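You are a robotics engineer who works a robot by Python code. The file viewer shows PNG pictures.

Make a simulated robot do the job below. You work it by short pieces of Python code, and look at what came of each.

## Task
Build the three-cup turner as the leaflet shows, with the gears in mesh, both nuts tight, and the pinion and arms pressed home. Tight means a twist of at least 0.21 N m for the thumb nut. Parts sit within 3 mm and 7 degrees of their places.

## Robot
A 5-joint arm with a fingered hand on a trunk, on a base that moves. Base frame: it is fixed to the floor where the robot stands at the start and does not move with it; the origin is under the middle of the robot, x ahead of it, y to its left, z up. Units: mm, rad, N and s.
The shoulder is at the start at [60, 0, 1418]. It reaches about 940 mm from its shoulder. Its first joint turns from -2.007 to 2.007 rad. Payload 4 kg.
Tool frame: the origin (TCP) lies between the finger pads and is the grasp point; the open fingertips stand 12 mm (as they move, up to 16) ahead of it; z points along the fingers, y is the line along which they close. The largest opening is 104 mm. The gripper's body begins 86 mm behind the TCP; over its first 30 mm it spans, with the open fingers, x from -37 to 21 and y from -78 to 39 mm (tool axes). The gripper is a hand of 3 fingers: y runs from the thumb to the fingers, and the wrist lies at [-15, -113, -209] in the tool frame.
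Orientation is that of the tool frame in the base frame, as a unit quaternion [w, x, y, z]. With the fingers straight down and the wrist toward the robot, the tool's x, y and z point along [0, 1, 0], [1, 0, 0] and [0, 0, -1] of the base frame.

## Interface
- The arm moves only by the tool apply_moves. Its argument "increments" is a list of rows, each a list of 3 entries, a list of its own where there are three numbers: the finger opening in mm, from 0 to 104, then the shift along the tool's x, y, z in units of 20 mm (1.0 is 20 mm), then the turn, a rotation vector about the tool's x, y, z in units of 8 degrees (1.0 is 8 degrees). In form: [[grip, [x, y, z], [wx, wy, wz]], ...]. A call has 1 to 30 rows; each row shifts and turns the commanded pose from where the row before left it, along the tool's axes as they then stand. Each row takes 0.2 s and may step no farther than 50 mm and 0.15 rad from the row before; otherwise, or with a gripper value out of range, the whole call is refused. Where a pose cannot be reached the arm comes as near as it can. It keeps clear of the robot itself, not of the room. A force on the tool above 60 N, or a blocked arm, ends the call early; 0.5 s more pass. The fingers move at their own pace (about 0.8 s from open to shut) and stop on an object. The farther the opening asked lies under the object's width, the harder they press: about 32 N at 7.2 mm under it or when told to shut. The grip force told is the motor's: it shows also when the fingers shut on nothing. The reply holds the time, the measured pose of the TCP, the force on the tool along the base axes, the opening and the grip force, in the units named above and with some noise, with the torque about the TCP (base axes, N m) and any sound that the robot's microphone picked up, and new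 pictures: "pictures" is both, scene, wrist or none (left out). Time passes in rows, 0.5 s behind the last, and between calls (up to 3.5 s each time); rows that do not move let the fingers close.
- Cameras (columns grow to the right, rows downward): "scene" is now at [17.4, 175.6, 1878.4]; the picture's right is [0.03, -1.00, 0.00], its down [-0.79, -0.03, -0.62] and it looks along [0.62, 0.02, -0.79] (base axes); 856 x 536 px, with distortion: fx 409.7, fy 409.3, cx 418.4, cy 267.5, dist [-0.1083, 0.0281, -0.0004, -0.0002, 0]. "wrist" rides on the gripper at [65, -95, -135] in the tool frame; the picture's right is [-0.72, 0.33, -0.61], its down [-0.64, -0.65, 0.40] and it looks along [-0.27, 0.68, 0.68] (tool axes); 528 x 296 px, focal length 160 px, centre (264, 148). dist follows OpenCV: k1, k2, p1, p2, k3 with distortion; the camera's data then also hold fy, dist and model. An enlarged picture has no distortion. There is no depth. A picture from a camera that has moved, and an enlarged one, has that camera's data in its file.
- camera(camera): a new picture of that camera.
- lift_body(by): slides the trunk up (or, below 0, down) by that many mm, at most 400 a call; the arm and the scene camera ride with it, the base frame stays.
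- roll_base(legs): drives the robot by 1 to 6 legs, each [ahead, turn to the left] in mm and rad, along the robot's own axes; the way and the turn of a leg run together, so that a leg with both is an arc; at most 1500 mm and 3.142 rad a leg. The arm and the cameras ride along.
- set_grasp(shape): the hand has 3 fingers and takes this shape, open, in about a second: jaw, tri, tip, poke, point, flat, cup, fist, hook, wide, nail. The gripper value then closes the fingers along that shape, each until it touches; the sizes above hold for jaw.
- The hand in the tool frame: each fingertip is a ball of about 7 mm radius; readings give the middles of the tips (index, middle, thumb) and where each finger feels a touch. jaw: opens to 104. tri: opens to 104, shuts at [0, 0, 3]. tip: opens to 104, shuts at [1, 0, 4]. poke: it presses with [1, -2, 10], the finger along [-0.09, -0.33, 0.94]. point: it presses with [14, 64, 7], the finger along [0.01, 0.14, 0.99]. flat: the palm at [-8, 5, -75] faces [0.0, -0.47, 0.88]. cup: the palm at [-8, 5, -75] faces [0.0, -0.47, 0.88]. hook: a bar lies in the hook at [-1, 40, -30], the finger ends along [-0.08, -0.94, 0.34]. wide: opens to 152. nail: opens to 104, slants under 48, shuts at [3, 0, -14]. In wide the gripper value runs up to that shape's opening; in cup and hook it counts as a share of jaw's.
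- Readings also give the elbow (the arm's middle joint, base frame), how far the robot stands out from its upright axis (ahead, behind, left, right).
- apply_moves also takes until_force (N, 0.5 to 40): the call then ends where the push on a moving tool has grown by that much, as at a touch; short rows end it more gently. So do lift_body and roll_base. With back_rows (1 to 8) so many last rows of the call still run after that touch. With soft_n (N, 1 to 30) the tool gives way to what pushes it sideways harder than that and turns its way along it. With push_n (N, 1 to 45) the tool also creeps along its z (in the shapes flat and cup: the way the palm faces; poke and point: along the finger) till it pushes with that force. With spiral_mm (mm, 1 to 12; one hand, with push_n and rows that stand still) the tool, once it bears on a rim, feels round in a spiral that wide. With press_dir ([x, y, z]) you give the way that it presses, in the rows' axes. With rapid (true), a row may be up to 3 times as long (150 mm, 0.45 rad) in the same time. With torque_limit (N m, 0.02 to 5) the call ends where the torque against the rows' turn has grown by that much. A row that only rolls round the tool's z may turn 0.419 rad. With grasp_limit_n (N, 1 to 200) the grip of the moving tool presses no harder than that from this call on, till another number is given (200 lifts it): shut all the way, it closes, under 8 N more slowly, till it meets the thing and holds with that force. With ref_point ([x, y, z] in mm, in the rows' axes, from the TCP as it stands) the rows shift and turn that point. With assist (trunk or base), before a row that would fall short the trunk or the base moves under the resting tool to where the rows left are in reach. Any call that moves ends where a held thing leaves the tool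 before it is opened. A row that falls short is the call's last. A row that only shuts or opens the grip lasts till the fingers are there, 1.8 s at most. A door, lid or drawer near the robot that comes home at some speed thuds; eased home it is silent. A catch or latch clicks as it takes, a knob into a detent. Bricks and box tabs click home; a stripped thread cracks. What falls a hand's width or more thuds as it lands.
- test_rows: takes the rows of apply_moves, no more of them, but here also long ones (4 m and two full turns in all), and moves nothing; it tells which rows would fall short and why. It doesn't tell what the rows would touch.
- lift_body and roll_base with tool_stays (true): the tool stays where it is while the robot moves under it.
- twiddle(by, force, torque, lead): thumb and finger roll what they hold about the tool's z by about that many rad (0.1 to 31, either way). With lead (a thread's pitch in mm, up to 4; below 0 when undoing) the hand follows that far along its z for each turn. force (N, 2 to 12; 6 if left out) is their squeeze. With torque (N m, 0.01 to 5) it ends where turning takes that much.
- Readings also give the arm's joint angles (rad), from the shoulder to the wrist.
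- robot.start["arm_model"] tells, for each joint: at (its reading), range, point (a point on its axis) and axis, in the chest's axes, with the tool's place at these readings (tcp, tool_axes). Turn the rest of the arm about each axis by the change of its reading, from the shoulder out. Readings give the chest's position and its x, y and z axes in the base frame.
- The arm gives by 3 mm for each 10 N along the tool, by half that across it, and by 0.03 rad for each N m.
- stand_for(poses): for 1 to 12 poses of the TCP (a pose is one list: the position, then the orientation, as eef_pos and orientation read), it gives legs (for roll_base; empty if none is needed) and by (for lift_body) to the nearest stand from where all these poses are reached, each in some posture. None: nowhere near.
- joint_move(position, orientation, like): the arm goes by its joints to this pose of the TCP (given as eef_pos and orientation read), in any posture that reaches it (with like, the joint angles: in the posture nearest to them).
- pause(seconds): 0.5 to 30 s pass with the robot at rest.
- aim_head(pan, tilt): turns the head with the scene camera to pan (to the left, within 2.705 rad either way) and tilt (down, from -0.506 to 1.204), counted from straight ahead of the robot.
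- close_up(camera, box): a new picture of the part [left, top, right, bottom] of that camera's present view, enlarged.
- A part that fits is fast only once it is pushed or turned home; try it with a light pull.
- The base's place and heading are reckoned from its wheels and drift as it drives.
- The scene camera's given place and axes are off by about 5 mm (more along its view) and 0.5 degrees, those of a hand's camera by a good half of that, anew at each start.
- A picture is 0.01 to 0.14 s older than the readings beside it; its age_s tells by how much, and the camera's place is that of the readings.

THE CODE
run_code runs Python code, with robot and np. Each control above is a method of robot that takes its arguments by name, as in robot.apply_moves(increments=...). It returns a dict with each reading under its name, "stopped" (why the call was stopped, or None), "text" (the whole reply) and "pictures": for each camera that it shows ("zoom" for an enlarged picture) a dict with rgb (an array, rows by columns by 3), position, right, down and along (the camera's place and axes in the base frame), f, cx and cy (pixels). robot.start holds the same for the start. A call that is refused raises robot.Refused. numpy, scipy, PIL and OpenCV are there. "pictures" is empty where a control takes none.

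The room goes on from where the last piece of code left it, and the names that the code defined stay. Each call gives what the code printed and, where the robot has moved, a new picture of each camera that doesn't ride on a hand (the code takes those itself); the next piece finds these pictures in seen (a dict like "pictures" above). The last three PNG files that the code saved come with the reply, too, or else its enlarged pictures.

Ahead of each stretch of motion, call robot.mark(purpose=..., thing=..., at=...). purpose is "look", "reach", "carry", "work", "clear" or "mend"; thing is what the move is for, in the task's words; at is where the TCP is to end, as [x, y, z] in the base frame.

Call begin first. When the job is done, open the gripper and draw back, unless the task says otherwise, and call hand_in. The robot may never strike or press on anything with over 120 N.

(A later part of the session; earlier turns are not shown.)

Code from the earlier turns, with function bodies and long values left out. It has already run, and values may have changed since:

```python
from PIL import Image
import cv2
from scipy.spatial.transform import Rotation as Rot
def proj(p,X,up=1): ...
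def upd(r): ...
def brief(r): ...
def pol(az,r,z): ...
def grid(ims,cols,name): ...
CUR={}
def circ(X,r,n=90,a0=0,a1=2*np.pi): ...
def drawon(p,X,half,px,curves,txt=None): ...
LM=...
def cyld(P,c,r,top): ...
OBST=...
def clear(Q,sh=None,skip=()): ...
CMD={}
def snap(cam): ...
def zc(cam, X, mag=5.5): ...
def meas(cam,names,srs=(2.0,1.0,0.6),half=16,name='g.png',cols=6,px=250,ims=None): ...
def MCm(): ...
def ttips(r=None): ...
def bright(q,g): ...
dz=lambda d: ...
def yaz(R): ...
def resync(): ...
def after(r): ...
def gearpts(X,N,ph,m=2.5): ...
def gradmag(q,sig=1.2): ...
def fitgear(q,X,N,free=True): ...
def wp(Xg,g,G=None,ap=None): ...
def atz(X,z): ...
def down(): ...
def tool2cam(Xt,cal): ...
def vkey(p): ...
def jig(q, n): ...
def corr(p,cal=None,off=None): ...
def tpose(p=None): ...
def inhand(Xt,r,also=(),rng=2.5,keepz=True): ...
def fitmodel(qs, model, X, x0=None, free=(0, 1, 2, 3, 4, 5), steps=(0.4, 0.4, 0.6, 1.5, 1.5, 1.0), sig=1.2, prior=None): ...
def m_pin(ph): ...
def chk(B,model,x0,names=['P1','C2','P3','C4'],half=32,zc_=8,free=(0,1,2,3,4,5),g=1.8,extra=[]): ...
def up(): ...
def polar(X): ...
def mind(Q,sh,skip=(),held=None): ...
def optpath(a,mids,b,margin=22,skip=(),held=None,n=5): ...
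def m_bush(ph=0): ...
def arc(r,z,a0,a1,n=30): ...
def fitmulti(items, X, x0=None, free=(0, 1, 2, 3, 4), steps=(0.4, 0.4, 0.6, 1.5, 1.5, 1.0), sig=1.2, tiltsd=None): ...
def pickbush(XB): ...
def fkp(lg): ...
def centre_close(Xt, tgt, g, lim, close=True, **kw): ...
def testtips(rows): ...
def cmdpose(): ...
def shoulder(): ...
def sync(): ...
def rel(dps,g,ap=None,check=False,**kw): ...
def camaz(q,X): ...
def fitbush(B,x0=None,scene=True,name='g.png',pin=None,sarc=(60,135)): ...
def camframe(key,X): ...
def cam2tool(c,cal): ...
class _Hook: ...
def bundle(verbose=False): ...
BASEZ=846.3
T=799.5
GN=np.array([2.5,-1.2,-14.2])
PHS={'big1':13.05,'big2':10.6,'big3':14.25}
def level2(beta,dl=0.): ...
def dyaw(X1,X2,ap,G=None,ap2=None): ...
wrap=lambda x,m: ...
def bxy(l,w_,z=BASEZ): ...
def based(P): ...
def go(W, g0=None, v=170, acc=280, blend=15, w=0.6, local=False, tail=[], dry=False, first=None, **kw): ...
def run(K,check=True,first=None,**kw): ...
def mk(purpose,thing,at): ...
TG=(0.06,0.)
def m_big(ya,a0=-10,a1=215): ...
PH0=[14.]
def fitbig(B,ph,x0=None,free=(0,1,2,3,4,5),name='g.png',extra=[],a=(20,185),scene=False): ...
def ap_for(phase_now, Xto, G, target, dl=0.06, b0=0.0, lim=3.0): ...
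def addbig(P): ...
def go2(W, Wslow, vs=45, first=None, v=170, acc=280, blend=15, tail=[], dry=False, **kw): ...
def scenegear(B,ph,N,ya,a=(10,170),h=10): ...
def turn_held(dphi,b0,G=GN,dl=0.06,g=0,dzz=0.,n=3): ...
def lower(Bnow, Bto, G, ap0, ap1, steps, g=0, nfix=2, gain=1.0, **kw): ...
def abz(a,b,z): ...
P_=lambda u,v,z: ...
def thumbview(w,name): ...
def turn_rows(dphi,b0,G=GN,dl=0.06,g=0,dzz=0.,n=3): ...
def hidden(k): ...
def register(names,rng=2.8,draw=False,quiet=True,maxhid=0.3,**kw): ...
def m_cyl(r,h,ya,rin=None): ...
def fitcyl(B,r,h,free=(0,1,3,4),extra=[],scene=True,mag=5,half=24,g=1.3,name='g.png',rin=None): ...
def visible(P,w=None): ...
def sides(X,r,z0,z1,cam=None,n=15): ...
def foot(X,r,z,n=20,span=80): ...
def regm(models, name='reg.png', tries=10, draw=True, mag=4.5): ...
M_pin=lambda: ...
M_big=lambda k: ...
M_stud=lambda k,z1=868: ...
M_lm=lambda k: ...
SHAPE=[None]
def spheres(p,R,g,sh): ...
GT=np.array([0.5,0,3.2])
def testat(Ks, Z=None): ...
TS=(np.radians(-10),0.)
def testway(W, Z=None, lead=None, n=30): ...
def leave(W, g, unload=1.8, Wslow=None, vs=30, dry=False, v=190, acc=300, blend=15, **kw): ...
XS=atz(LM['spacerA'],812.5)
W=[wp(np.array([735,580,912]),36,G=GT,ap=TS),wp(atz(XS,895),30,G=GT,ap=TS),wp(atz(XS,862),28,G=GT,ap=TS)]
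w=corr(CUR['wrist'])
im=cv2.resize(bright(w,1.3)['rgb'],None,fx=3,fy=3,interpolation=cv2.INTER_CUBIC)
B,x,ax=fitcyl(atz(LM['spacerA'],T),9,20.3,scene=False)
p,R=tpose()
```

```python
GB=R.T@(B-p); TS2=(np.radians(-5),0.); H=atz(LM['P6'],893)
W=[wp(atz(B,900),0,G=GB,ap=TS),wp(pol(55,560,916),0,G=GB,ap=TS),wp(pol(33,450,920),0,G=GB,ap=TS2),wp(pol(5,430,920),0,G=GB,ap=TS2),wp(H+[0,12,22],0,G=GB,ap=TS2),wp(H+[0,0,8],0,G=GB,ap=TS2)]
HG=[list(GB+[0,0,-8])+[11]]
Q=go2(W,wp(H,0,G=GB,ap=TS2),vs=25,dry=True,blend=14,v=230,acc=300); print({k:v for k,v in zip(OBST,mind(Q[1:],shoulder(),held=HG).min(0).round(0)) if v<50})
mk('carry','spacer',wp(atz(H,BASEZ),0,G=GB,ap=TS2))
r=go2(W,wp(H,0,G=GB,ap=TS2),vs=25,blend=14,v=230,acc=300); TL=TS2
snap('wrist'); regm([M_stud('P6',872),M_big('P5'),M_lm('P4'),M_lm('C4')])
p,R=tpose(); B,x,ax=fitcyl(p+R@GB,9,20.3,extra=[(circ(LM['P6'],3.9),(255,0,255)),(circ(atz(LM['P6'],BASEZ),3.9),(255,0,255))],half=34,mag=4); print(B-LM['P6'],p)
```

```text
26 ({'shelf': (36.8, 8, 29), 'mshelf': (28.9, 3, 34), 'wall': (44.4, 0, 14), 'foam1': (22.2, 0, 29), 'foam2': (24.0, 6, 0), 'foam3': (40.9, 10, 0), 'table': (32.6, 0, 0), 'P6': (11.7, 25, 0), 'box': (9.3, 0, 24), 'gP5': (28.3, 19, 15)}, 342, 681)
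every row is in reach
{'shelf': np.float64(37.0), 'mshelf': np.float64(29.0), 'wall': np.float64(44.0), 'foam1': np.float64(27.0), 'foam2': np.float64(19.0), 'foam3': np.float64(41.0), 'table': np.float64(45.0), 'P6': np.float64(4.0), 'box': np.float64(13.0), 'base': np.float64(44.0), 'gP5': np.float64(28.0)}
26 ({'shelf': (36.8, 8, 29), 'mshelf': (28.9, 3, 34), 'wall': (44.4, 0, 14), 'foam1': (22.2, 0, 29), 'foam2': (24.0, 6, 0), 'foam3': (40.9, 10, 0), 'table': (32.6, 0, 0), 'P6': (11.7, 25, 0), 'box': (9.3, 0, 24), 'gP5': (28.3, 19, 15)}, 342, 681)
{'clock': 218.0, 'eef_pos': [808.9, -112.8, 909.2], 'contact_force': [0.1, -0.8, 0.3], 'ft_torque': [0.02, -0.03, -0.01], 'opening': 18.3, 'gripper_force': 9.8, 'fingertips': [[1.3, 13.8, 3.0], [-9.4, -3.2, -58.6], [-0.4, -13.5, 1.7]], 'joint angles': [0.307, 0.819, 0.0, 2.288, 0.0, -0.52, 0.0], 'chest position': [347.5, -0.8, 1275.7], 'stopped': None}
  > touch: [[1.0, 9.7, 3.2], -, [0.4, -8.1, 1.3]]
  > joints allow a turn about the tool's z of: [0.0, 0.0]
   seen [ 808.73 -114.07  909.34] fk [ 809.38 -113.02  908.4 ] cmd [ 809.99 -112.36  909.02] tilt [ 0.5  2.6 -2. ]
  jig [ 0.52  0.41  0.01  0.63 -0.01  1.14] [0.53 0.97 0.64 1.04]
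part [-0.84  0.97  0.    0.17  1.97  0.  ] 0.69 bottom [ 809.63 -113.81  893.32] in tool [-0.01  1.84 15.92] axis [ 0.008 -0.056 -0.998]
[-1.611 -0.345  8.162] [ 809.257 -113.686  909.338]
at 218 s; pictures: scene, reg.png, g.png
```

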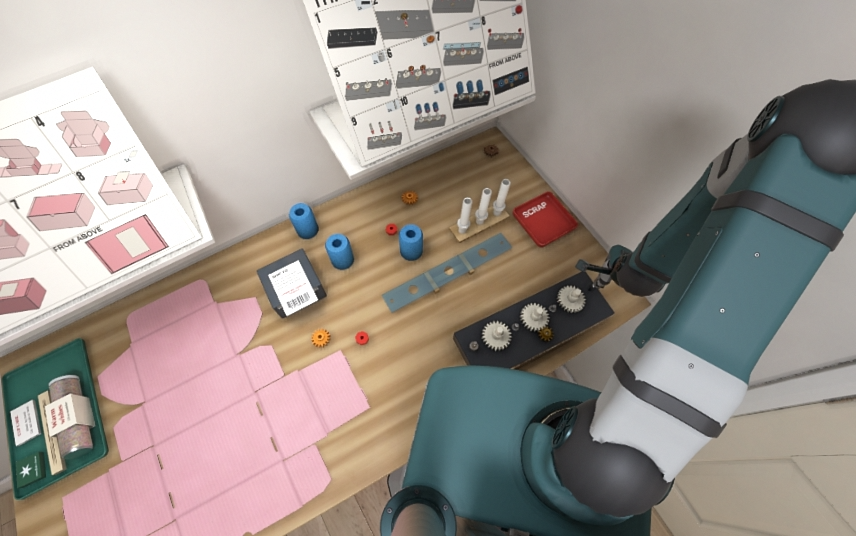

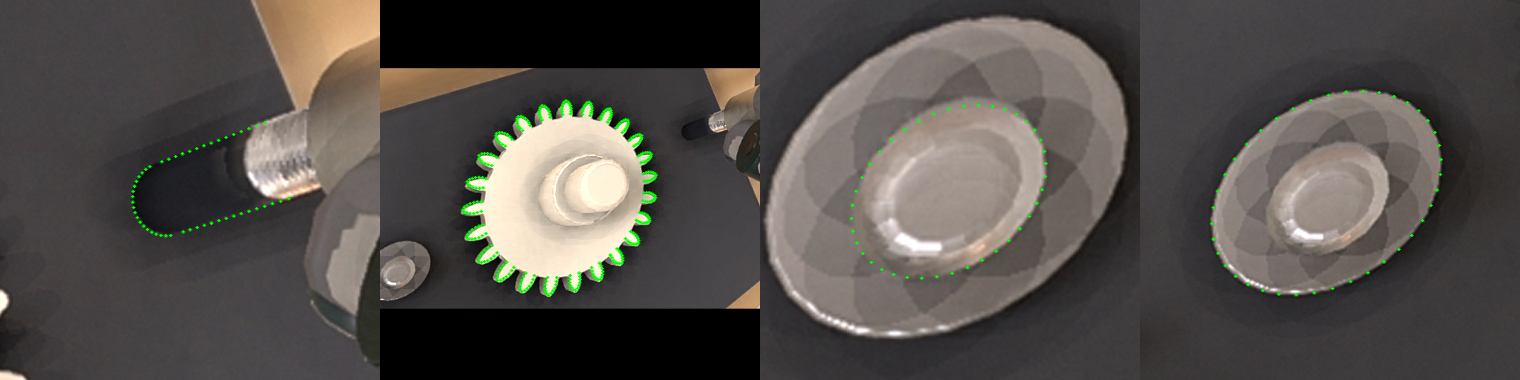

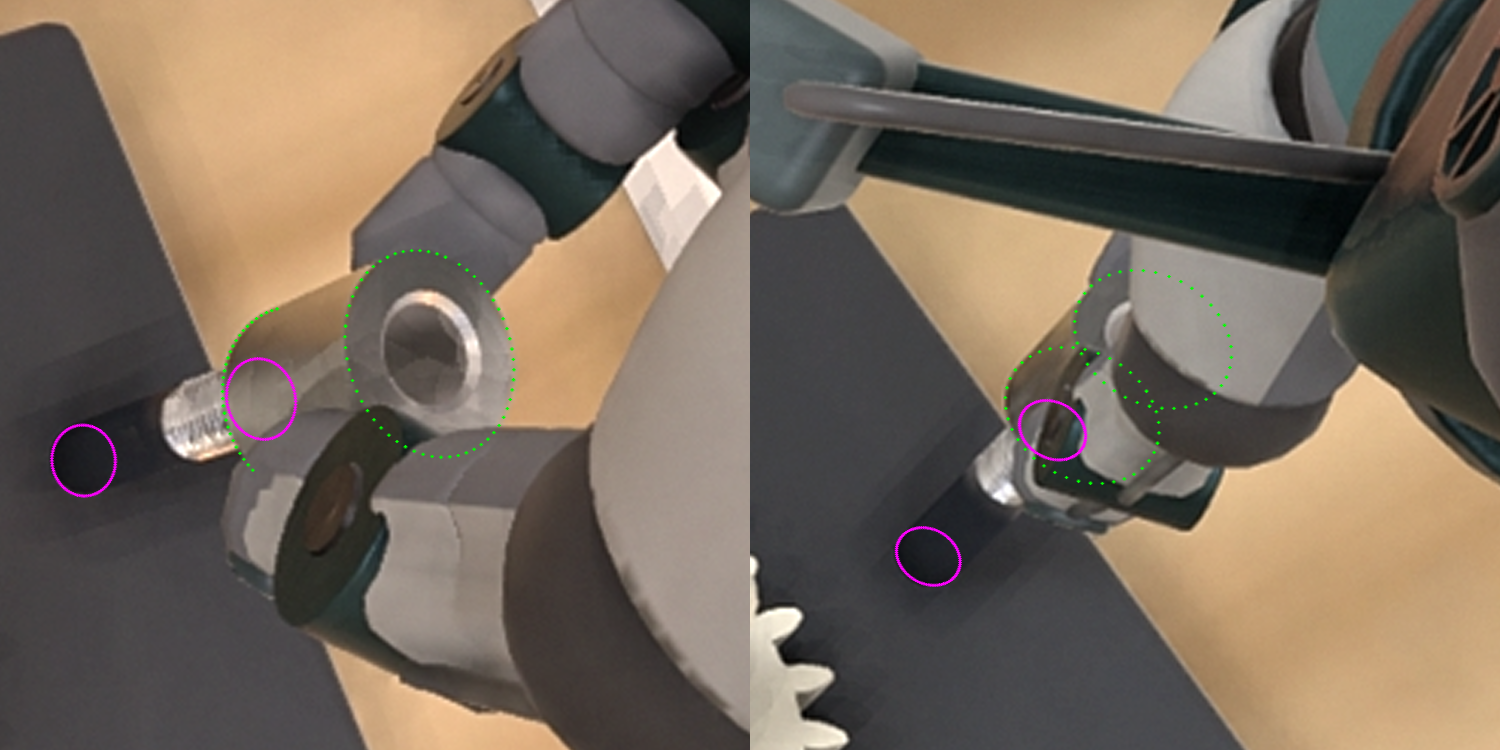

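```python
GB=R.T@(B-p); TS3=(np.radians(-3.5),0.)
r=lower(B+[0.3,0.5,0],LM['P6'],GB,TS2,TS3,[2.5,2.5]+[1.5]*4+[3,4,4,4,4,4,4,3,2.5,2,1.5,1.5],until_force=6); TL=TS3
snap('wrist'); regm([M_big('P5'),M_lm('P4'),M_lm('C4')],draw=False)
p,R=tpose(); B,x,ax=fitcyl(p+R@GB,9,20.3,extra=[(circ(LM['P6'],3.9),(255,0,255)),(circ(atz(LM['P6'],BASEZ),9),(255,0,255))],half=34,mag=4); print(B-atz(LM['P6'],BASEZ),p)
```

```text
{'clock': 222.0, 'eef_pos': [810.6, -111.9, 861.9], 'contact_force': [0.0, -1.4, 0.8], 'ft_torque': [-0.05, 0.02, -0.03], 'opening': 18.0, 'gripper_force': 10.0, 'fingertips': [[1.3, 13.8, 3.0], [-9.4, -3.2, -58.6], [-0.4, -13.5, 1.7]], 'joint angles': [0.302, 0.983, 0.0, 2.222, 0.0, -0.649, 0.0], 'chest position': [347.5, -0.9, 1275.7], 'stopped': None}
  > touch: [[0.6, 10.2, 3.6], -, [0.6, -7.7, 1.7]]
  > joints allow a turn about the tool's z of: [0.0, 0.0]
   seen [ 809.91 -113.6   860.63] fk [ 811.48 -111.56  860.81] cmd [ 811.19 -112.32  860.92] tilt [-2.   0.   2.5]
  jig [0.93 1.61 0.84 2.   0.28 3.82] [1.06 0.77 1.29]
part [ 0.27 -0.7   0.   -0.53  0.51  0.  ] 0.65 bottom [ 811.97 -113.04  845.45] in tool [-0.6   2.3  15.89] axis [ 0.011 -0.056 -0.998]
[ 0.727  0.433 -0.853] [ 810.885 -112.071  861.45 ]
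at 222 s; pictures: scene, g.png
```

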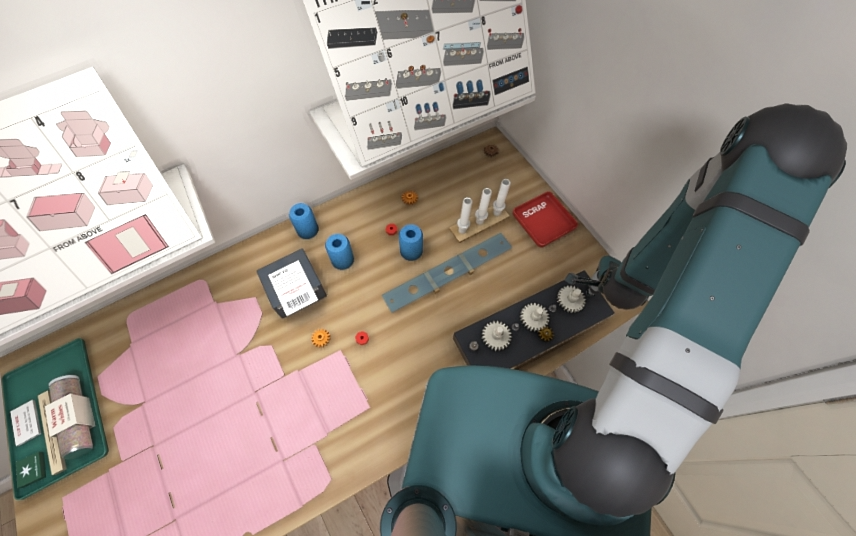

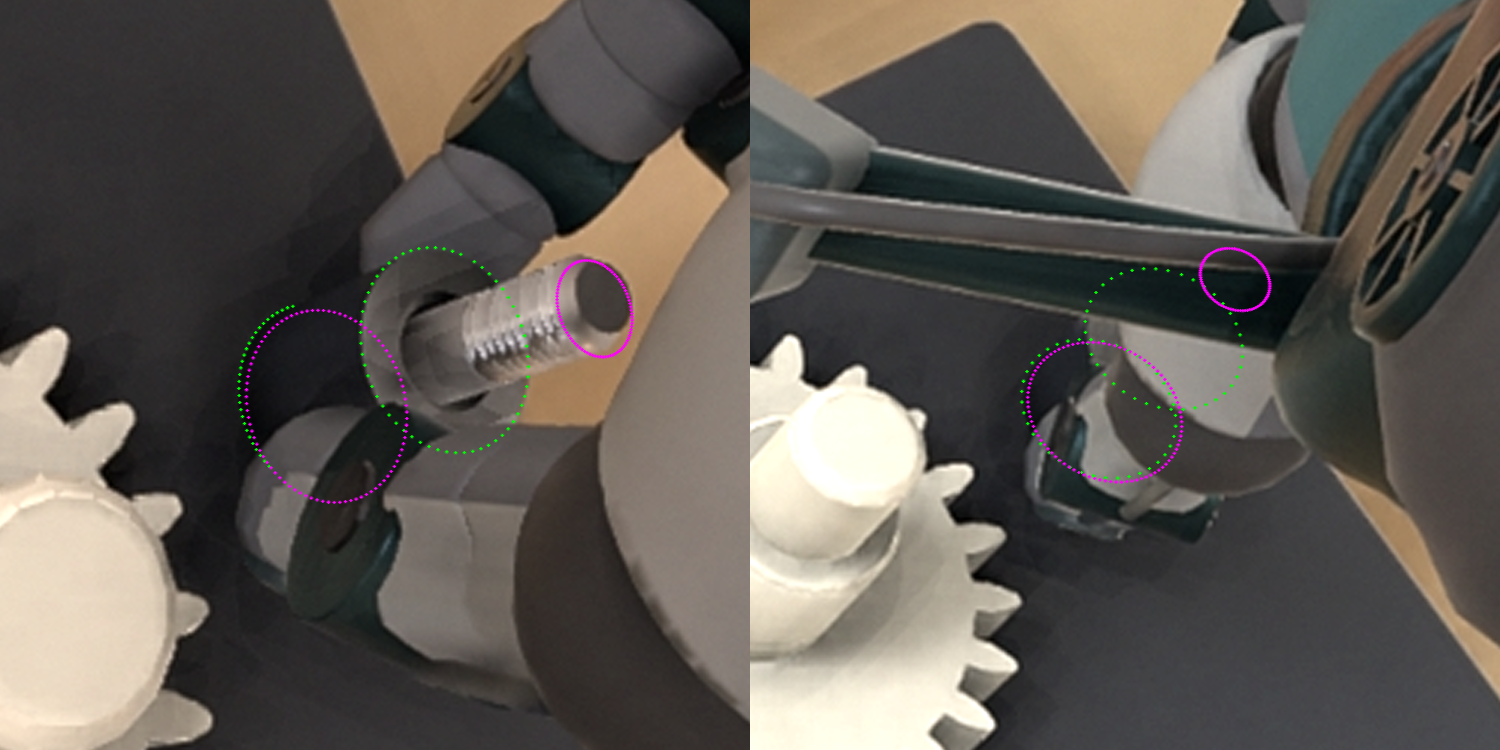

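```python
OBST['P6']=lambda Q,c=LM['P6'].copy():np.minimum(cyld(Q,c,4,886),cyld(Q,c,9,867.5))
IT={'P2':7.9,'P4':7.3}
for k in ['idlerA','idlerB']:
    for P in ['P2','P4']: print(k,P,round(wrap(PHS[k]+dyaw(LM[k],LM[P],TG)[2]-IT[P],22.5),1))
SHAPE[0]='nail'
for P in ['P2','P4']:
    for b in (-12,-8,-4,0,4,8):
        ap=level2(np.radians(b),0.06); k=np.array([wp(atz(LM[P],866.5),g,ap=ap) for g in (12,22)]); print(P,b,{n:v[0] for n,v in clear(k,atz(shoulder(),1350))[0].items()})
SHAPE[0]=None
ims=[]
snap('scene')
for k,N,z_ in [('P1',24,859.0),('P3',24,859.0),('P5',24,859.0),('PM',12,859.3)]:
    X=atz(LM[k],z_); q=corr(zc('scene',X,7)); ph,Xg,s=fitgear(q,X,N); print(k,'gear',round(ph,2),(Xg-X).round(2),s)
meas('scene',['P2','C2','P4','C4','P0'])
```

```text
idlerA P2 2.8
idlerA P4 -10.9
idlerB P2 5.3
idlerB P4 -8.4
P2 -12 {'pinion': 34.4, 'base': 10.8, 'gP3': 9.2, 'gP1': 9.4}
P2 -8 {'pinion': 36.2, 'base': 10.7, 'gP3': 8.0, 'gP1': 8.0}
P2 -4 {'pinion': 37.9, 'base': 10.6, 'gP3': 6.4, 'gP1': 6.4}
P2 0 {'pinion': 39.3, 'base': 10.5, 'gP3': 5.0, 'gP1': 4.9}
P2 4 {'pinion': 40.3, 'base': 10.4, 'gP3': 3.6, 'gP1': 3.4}
P2 8 {'pinion': 38.5, 'base': 10.3, 'gP3': 1.3, 'gP1': 2.0}
P4 -12 {'pinion': 11.0, 'base': 10.8, 'gP3': 5.3, 'gP5': 5.4}
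P4 -8 {'pinion': 10.1, 'base': 10.7, 'gP3': 3.9, 'gP5': 4.1}
P4 -4 {'pinion': 9.4, 'base': 10.6, 'gP3': 2.5, 'gP5': 3.0}
P4 0 {'pinion': 8.9, 'base': 10.5, 'gP3': 1.3, 'gP5': 2.0}
P4 4 {'pinion': 8.6, 'base': 10.4, 'gP3': 0.2, 'gP5': 1.2}
P4 8 {'pinion': 8.4, 'base': 10.3, 'gP3': -0.8, 'gP5': 0.7}
P1 gear 6.89 [ 0.4 -0.   0. ] 1.89
P3 gear 8.87 [-0.66  0.17  0.  ] 1.86
P5 gear 8.39 [-0.53 -0.37  0.  ] 1.71
PM gear 26.93 [ 0.17 -0.02  0.  ] 1.61
s P2 d [ 0.41 -0.26] r 3.66 e 0.11
s C2 d [0.06 0.04] r 8.00 e 0.03
s P4 d [ 0.21 -0.04] r 3.83 e 0.06
s C4 d [0.02 0.1 ] r 8.03 e 0.03
s P0 d [ 0.14 -0.12] r 4.00 e 0.07
at 222 s; pictures: g.png
```

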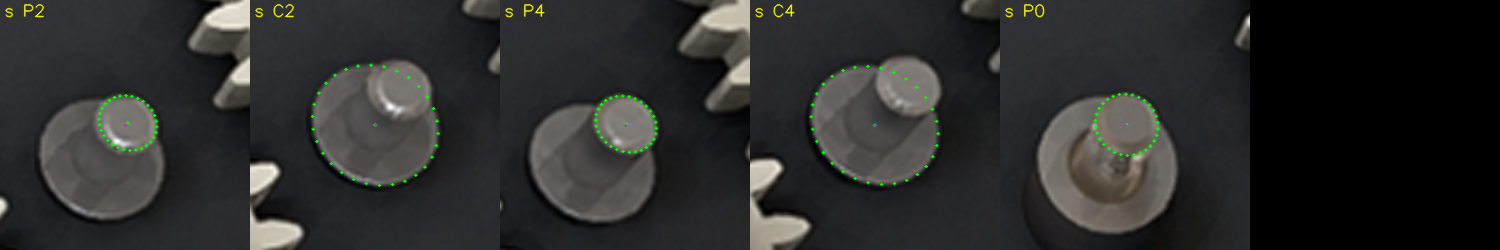

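```python
mk('clear','spacer',tpose()[0]+dz(80))
r=rel([[0,0,0]],[27])
r=upd(robot.lift_body(by=80)); r=upd(robot.set_grasp(shape='nail')); CMD['g']=104; after(r); resync(); brief(r); print(shoulder())
TI=level2(np.radians(-3),0.01); OBST.pop('idlerA',None)
XI=atz(LM['idlerA']+[0.3,0,0],T+10)
pc,Rc=sync(); a=list(pc)+list(TL)+[60]; b=wp(atz(XI,862),23,ap=TI)
W=optpath(a,[[835,60,935,0,0,40],[860,230,920,0,0,30],[925,335,895,*TI,25]],b,margin=25)
print(np.round(W))
Q=go2(W,wp(atz(XI,834),23,ap=TI),vs=40,dry=True,v=220,acc=320)
```

```text
{'clock': 223.3, 'eef_pos': [810.6, -111.6, 861.8], 'contact_force': [0.1, 0.2, 0.3], 'ft_torque': [-0.01, -0.03, -0.01], 'opening': 24.2, 'gripper_force': 0.0, 'fingertips': [[0.3, 21.0, 4.0], [-8.3, -4.5, -48.8], [-0.9, -21.0, 2.8]], 'joint angles': [0.302, 0.983, 0.0, 2.222, 0.0, -0.649, 0.0], 'chest position': [347.5, -0.8, 1275.7], 'stopped': None}
  > mean force: [-0.02, -0.31, 0.33]
  > joints allow a turn about the tool's z of: [0.0, 0.0]
{'clock': 225.7, 'eef_pos': [810.9, -111.6, 941.4], 'contact_force': [0.4, 0.6, -0.1], 'ft_torque': [0.01, 0.01, -0.02], 'opening': 97.3, 'gripper_force': 0.1, 'fingertips': [[-0.2, 59.3, 1.7], [-8.5, -2.6, -47.8], [-0.8, -57.7, 2.7]], 'joint angles': [0.302, 0.981, 0.0, 2.224, 0.0, -0.648, 0.0], 'chest position': [347.6, -0.9, 1354.5], 'stopped': None}
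[ 407.3     -1.054 1354.5  ]
min clearance -0.6
[[785.  50. 906.   0.   0.  40.]
 [792. 184. 872.   0.   0.  30.]
 [875. 267. 851.   0.  -0.  25.]
 [992. 370. 848.   0.  -0.  23.]]
21 ({'shelf': (-0.6, 15, 35), 'leaflet': (17.9, 15, 35), 'arm1': (25.1, 10, 14), 'foam3': (24.2, 12, 23), 'gP3': (32.7, 4, 16), 'gP5': (27.8, 2, 15), 'plate': (39.0, 10, 15)}, 357, 663)
every row is in reach
at 226 s; pictures: scene
```

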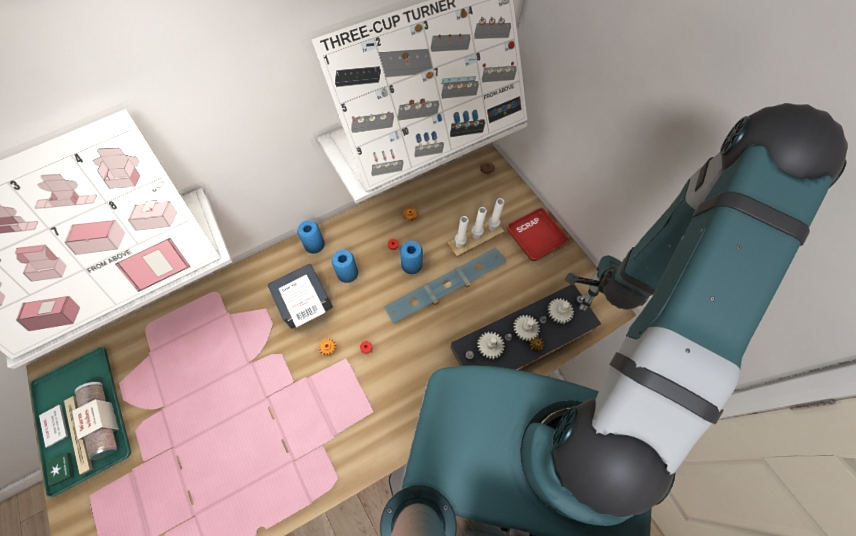

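```python
b=wp(atz(XI,836),23,ap=TI)
W=optpath(a,[[790,50,915,0,0,40],[795,184,880,0,0,30],[875,267,850,*TI,25],[950,340,828,*TI,23]],b,margin=25)
print(np.round(W))
Q=go2(W,wp(atz(XI,830),23,ap=TI),vs=30,dry=True,v=220,acc=320); print({k:v for k,v in zip(OBST,mind(Q[1:],shoulder()).min(0).round(0)) if v<50})
```

```text
min clearance 17.4
[[801.  39. 914.   0.   0.  40.]
 [809. 165. 888.   0.   0.  30.]
 [853. 253. 866.   0.  -0.  25.]
 [928. 310. 845.   0.  -0.  23.]
 [992. 370. 822.   0.  -0.  23.]]
18 ({'shelf': (17.4, 15, 36), 'leaflet': (34.3, 15, 36), 'arm1': (24.3, 9, 14), 'foam3': (26.2, 12, 24), 'gP5': (27.2, 2, 15)}, 362, 665)
every row is in reach
{'shelf': np.float64(17.0), 'leaflet': np.float64(34.0), 'arm1': np.float64(24.0), 'foam3': np.float64(26.0), 'table': np.float64(47.0), 'gP3': np.float64(46.0), 'gP5': np.float64(27.0), 'plate': np.float64(49.0)}
at 226 s; pictures: scene
```

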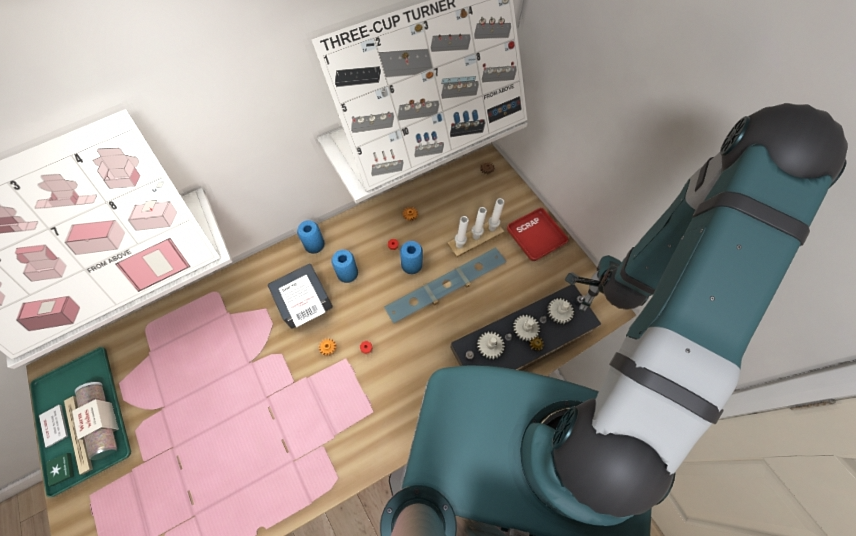

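```python
mk('reach','idler gear',wp(atz(XI,816.5),23,ap=TI))
r=go2(W,wp(atz(XI,830),23,ap=TI),vs=30,v=220,acc=320); TL=TI
def m_idl(ya,a0,a1):
    def m(ph):
        G=gearpts([0,0,10.],16,ph); G0=gearpts([0,0,10.],16,PH0[0]); an=(np.degrees(np.arctan2(G0[:,1],G0[:,0]))-ya-a0)%360
        return np.vstack([G[an<a1-a0],arc(8.95,HUBH,ya-120,ya+150,45),arc(4.7,HUBH,0,350,30)])
    return m
HUBH=17.
def fitidl(B,ph,free=(0,1,2,3,4,5),name='g.png',extra=[],a=(20,165),scene=False,g=1.5,half=34):
    p,R=tpose(); ya=yaz(R); PH0[0]=ph; q=corr(zc('wrist',B+dz(10),3.8)); x,P,s=fitmulti([(q,m_idl(ya,*a))],B,np.r_[np.zeros(5),ph],free=free,steps=(0.3,0.3,0.4,0.8,0.8,0.8),tiltsd=8)
    Bn=B+x[:3]; M=Rot.from_rotvec(np.radians([x[3],x[4],0])).as_matrix()
    print('idler',x.round(2),round(s,2),'bottom',Bn.round(2),'in tool',(R.T@(Bn-p)).round(2),'axis',(R.T@M[:,2]).round(3),'phase in hand',round((x[5]-ya)%22.5,2))
    ims=[drawon(bright(q,g),B+dz(10),half,800,[(P[0],(0,255,0))]+extra)]
    if scene:
        snap('scene'); qs=corr(zc('scene',B+dz(10),7)); ims.append(drawon(bright(qs,1.3),B+dz(10),50,800,[(Bn+gearpts([0,0,10.],16,x[5])@M.T,(0,255,0))]+extra))
    grid(ims,2,name); return Bn,x
snap('wrist'); register(['nutA'],quiet=False)
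B,x=fitidl(atz(XI,T),13.1,free=(0,1,2,5),a=(-10,175)); p,R=tpose(); print(B-(p+R@GN))
B,x=fitidl(atz(XI,T),13.1,free=(0,1,5),a=(-10,175)); print(B-(p+R@GN))
```

```text
18 ({'shelf': (17.4, 15, 36), 'leaflet': (34.3, 15, 36), 'arm1': (24.3, 9, 14), 'foam3': (26.2, 12, 24), 'gP5': (27.2, 2, 15)}, 362, 665)
{'clock': 230.1, 'eef_pos': [996.4, 370.3, 813.0], 'contact_force': [0.4, 0.4, 0.3], 'ft_torque': [0.02, -0.02, 0.01], 'opening': 22.9, 'gripper_force': 0.1, 'fingertips': [[2.0, 19.3, -13.4], [-9.3, -4.7, -47.1], [1.8, -18.6, -15.0]], 'joint angles': [-0.546, 1.682, 0.0, 0.799, 0.0, 0.0, -0.089], 'chest position': [347.7, -0.6, 1354.5], 'stopped': None}
  > joints allow a turn about the tool's z of: [0.0, 0.0]
   seen [995.14 368.79 812.97] fk [996.38 370.01 814.21] cmd [991.74 369.79 815.96] tilt [-1.8 -3.5 -2. ]
  nutA [ 0.26 -0.21] r 4.33 e 0.11 
  jig [-0.26  0.18  0.02  0.01  0.04 -0.15] ['nutA'] max res 0.01
idler [-0.82 -0.14  0.1   0.    0.   12.16] 1.11 bottom [987.95 371.52 799.6 ] in tool [ 6.82 -4.35 12.98] axis [-0.056  0.012 -0.998] phase in hand 21.95
[ -3.92    0.658 -27.412]
idler [-0.73 -0.14  0.    0.    0.   12.18] 1.11 bottom [988.05 371.52 799.5 ] in tool [ 6.77 -4.27 13.08] axis [-0.056  0.012 -0.998] phase in hand 21.97
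[ -3.822   0.658 -27.513]
at 230 s; pictures: scene, g.png
```

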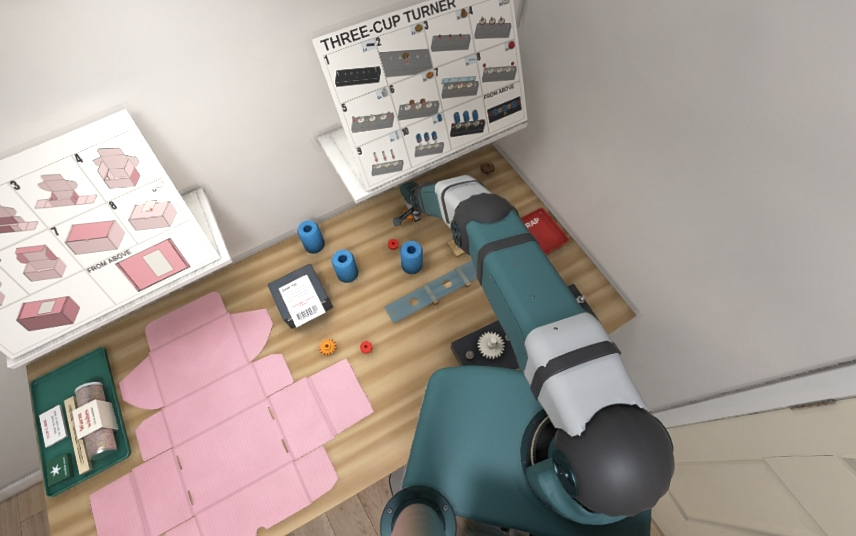

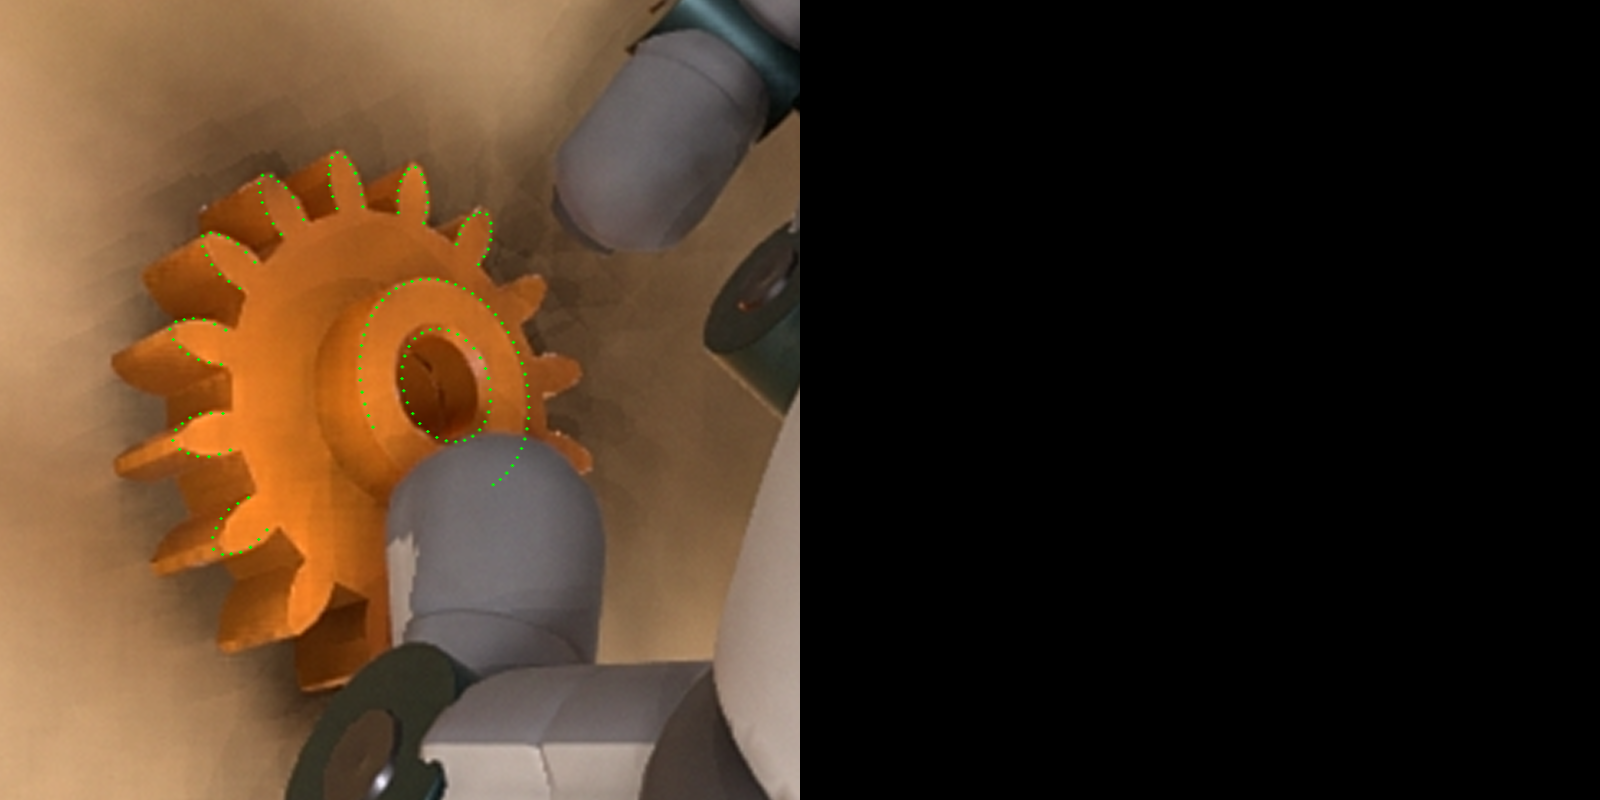

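```python
print(cmdpose()[0])
XI=atz(B,T+10); K=[wp(atz(XI,z_),23,ap=TI) for z_ in (828,826,824,822.5)]; sync(); r=run(K,until_force=3)
snap('wrist'); register(['nutA'])
B,x=fitidl(atz(XI,T),12.2,free=(0,1,5),a=(-10,175)); p,R=tpose(); print(B-(p+R@GN))
```

```text
[992.921 368.995 814.953]
{'clock': 231.4, 'eef_pos': [990.5, 369.8, 806.5], 'contact_force': [-0.4, -0.6, -0.9], 'ft_torque': [-0.02, -0.01, 0.0], 'opening': 22.9, 'gripper_force': 0.1, 'fingertips': [[2.0, 19.3, -13.4], [-9.3, -4.7, -47.1], [1.8, -18.6, -15.0]], 'joint angles': [-0.55, 1.693, 0.0, 0.803, 0.0, -0.012, -0.086], 'chest position': [347.5, -0.7, 1354.5], 'stopped': None}
  > joints allow a turn about the tool's z of: [0.0, 0.0]
   seen [990.33 369.55 807.27] fk [990.2  369.63 806.71] cmd [991.01 369.66 808.46] tilt [-0.2 -1.   1.3]
  jig [-0.13 -0.04 -0.01 -0.   -0.    0.03] ['nutA'] max res 0.0
idler [ 0.1   0.37  0.    0.    0.   12.37] 1.05 bottom [988.15 371.89 799.5 ] in tool [ 3.55 -0.38  7.57] axis [-0.053  0.011 -0.999] phase in hand 21.95
[  0.924   0.52  -21.788]
at 231 s; pictures: scene, g.png
```

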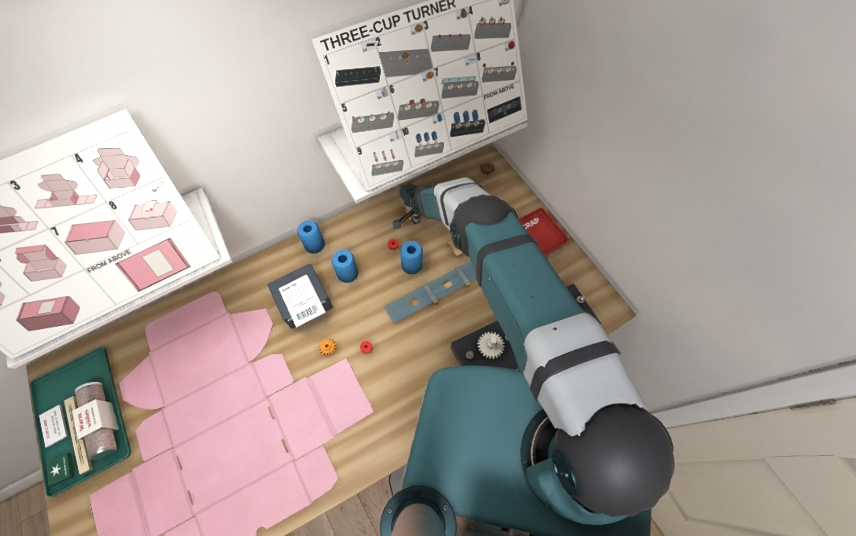

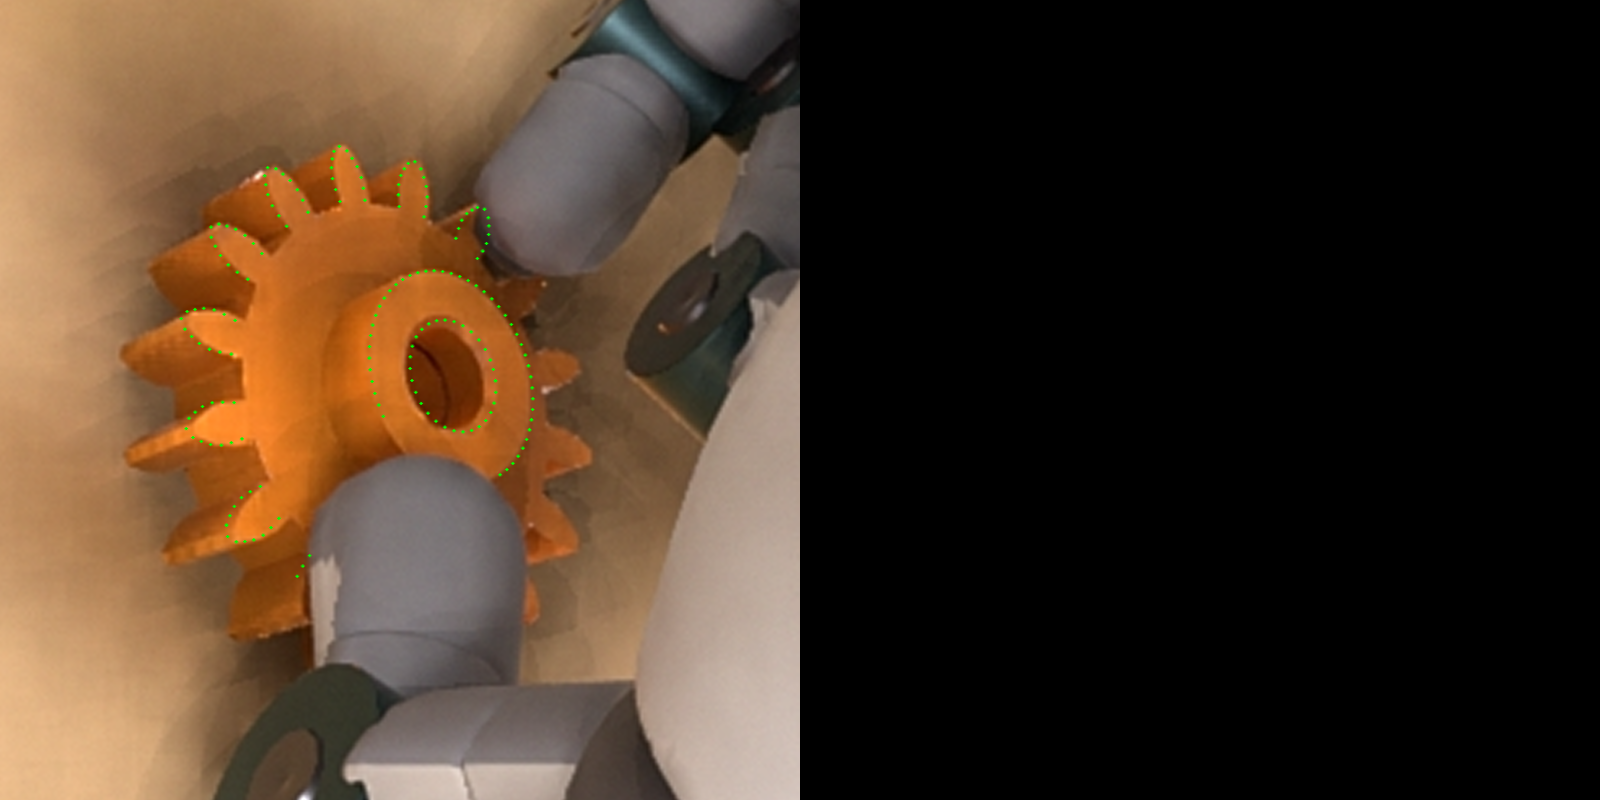

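```python
r=rel([[0.4,0.3,-1.6],[0,0,-1.5],[0,0,-1.3],[0,0,-1.0],[0,0,-1.0]],23,until_force=2.5)
snap('wrist'); register(['nutA']); B,x=fitidl(atz(XI,T),12.2,free=(0,1,5),a=(10,165),name='a.png'); p,R=tpose(); print(B-(p+R@GN))
```

```text
{'clock': 232.8, 'eef_pos': [989.5, 371.1, 803.6], 'contact_force': [-0.3, 0.2, 1.7], 'ft_torque': [0.05, 0.01, 0.0], 'opening': 23.1, 'gripper_force': 0.0, 'fingertips': [[2.9, 18.8, -13.8], [-9.3, -4.7, -47.1], [1.8, -18.6, -15.0]], 'joint angles': [-0.55, 1.707, 0.0, 0.787, 0.0, -0.012, -0.086], 'chest position': [347.5, -0.9, 1354.6], 'stopped': None}
  > touch: [[6.0, 15.2, -6.9], -, [2.8, -19.2, -7.5]]
  > joints allow a turn about the tool's z of: [0.0, 0.0]
   seen [989.59 369.53 803.42] fk [990.13 369.32 802.99] cmd [991.39 369.97 802.05] tilt [ 1.5 -1.5 -0.9]
  jig [-0.04 -0.31 -0.05 -0.   -0.04  0.23] ['nutA'] max res 0.01
idler [ 0.07  0.07  0.    0.    0.   12.29] 1.06 bottom [988.11 371.59 799.5 ] in tool [2.97 0.15 3.72] axis [-0.052  0.012 -0.999] phase in hand 21.97
[  1.548   0.535 -17.905]
at 233 s; pictures: scene, a.png
```

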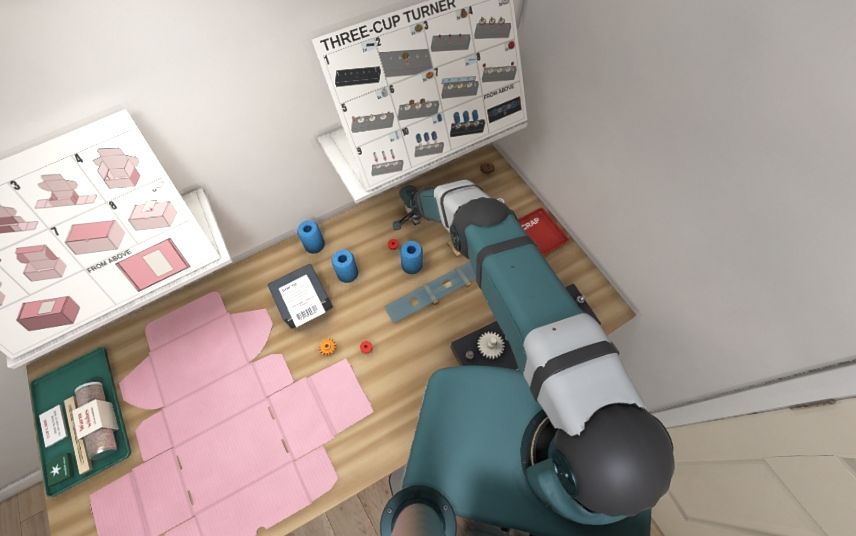

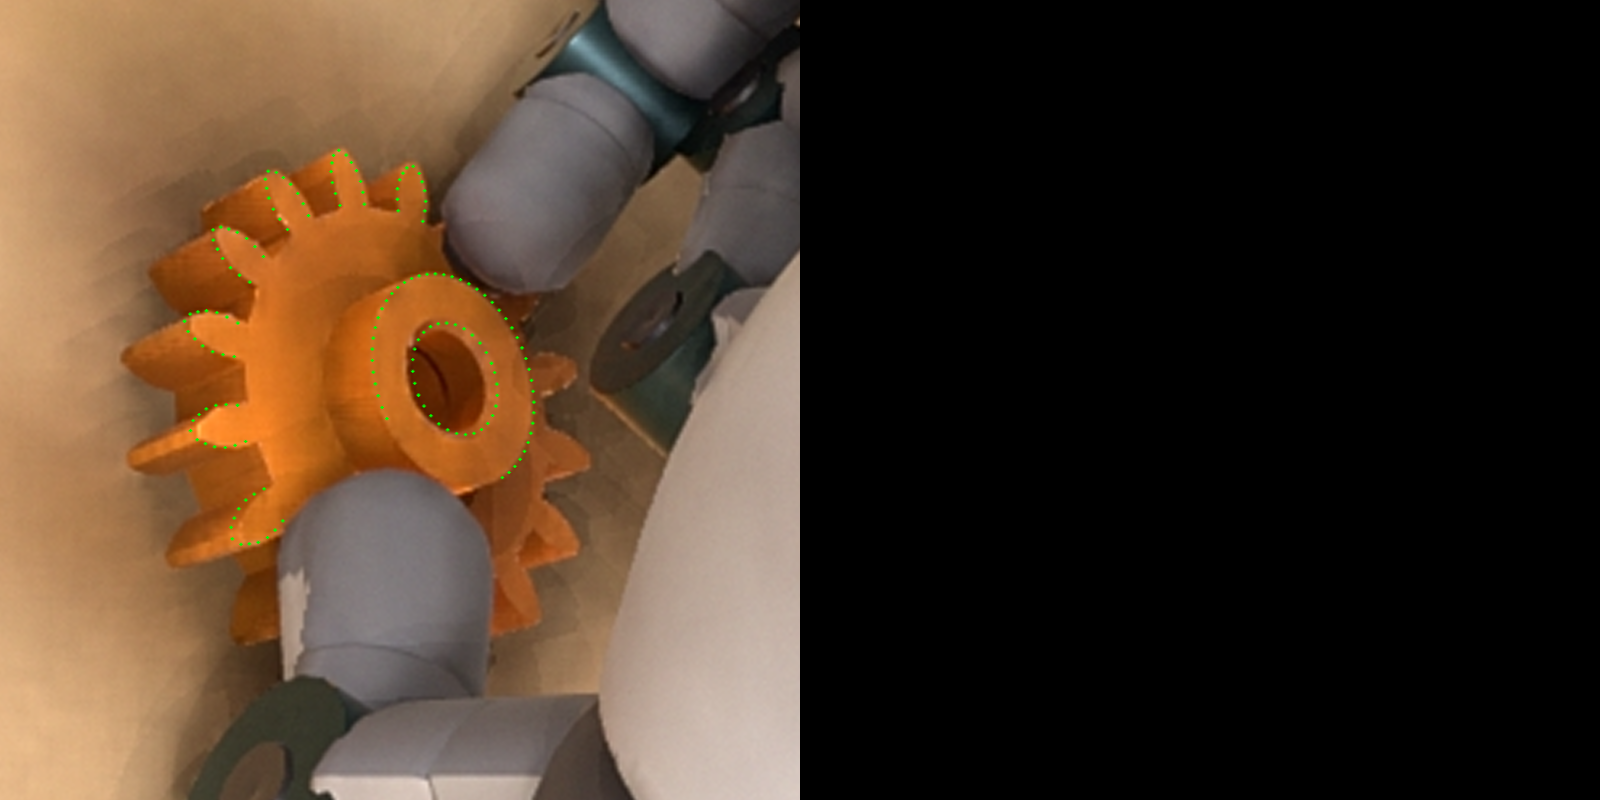

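```python
r=rel([[0,0,0]]*2,0,grasp_limit_n=10,push_n=2,press_dir=down())
snap('wrist'); register(['nutA']); B,x=fitidl(atz(XI,T),12.2,a=(25,165)); p,R=tpose(); print(B-(p+R@GN),cmdpose()[0],p)
```

```text
{'clock': 233.7, 'eef_pos': [989.7, 370.0, 802.9], 'contact_force': [0.2, -0.6, 0.1], 'ft_torque': [0.01, -0.01, -0.06], 'opening': 15.4, 'gripper_force': 8.8, 'fingertips': [[3.6, 13.8, -15.7], [-8.9, -4.0, -49.2], [2.8, -15.4, -15.9]], 'joint angles': [-0.55, 1.707, 0.0, 0.785, 0.0, -0.01, -0.086], 'chest position': [347.6, -0.7, 1354.5], 'stopped': None}
  > mean force: [0.23, 0.27, 1.74]
  > touch: [[1.9, 8.0, -10.5], -, [2.5, -10.0, -11.8]]
  > joints allow a turn about the tool's z of: [0.0, 0.0]
  jig [ 0.29 -0.5  -0.06 -0.01 -0.05  0.38] ['nutA'] max res 0.01
idler [-0.3  -0.43  0.3   1.6  -0.46 12.67] 1.01 bottom [987.74 371.09 799.8 ] in tool [2.59 0.11 3.76] axis [-0.069 -0.011 -0.998] phase in hand 22.28
[  1.706   0.212 -17.927] [989.66  369.015 802.997] [989.006 369.049 803.682]
at 234 s; pictures: scene, g.png
```

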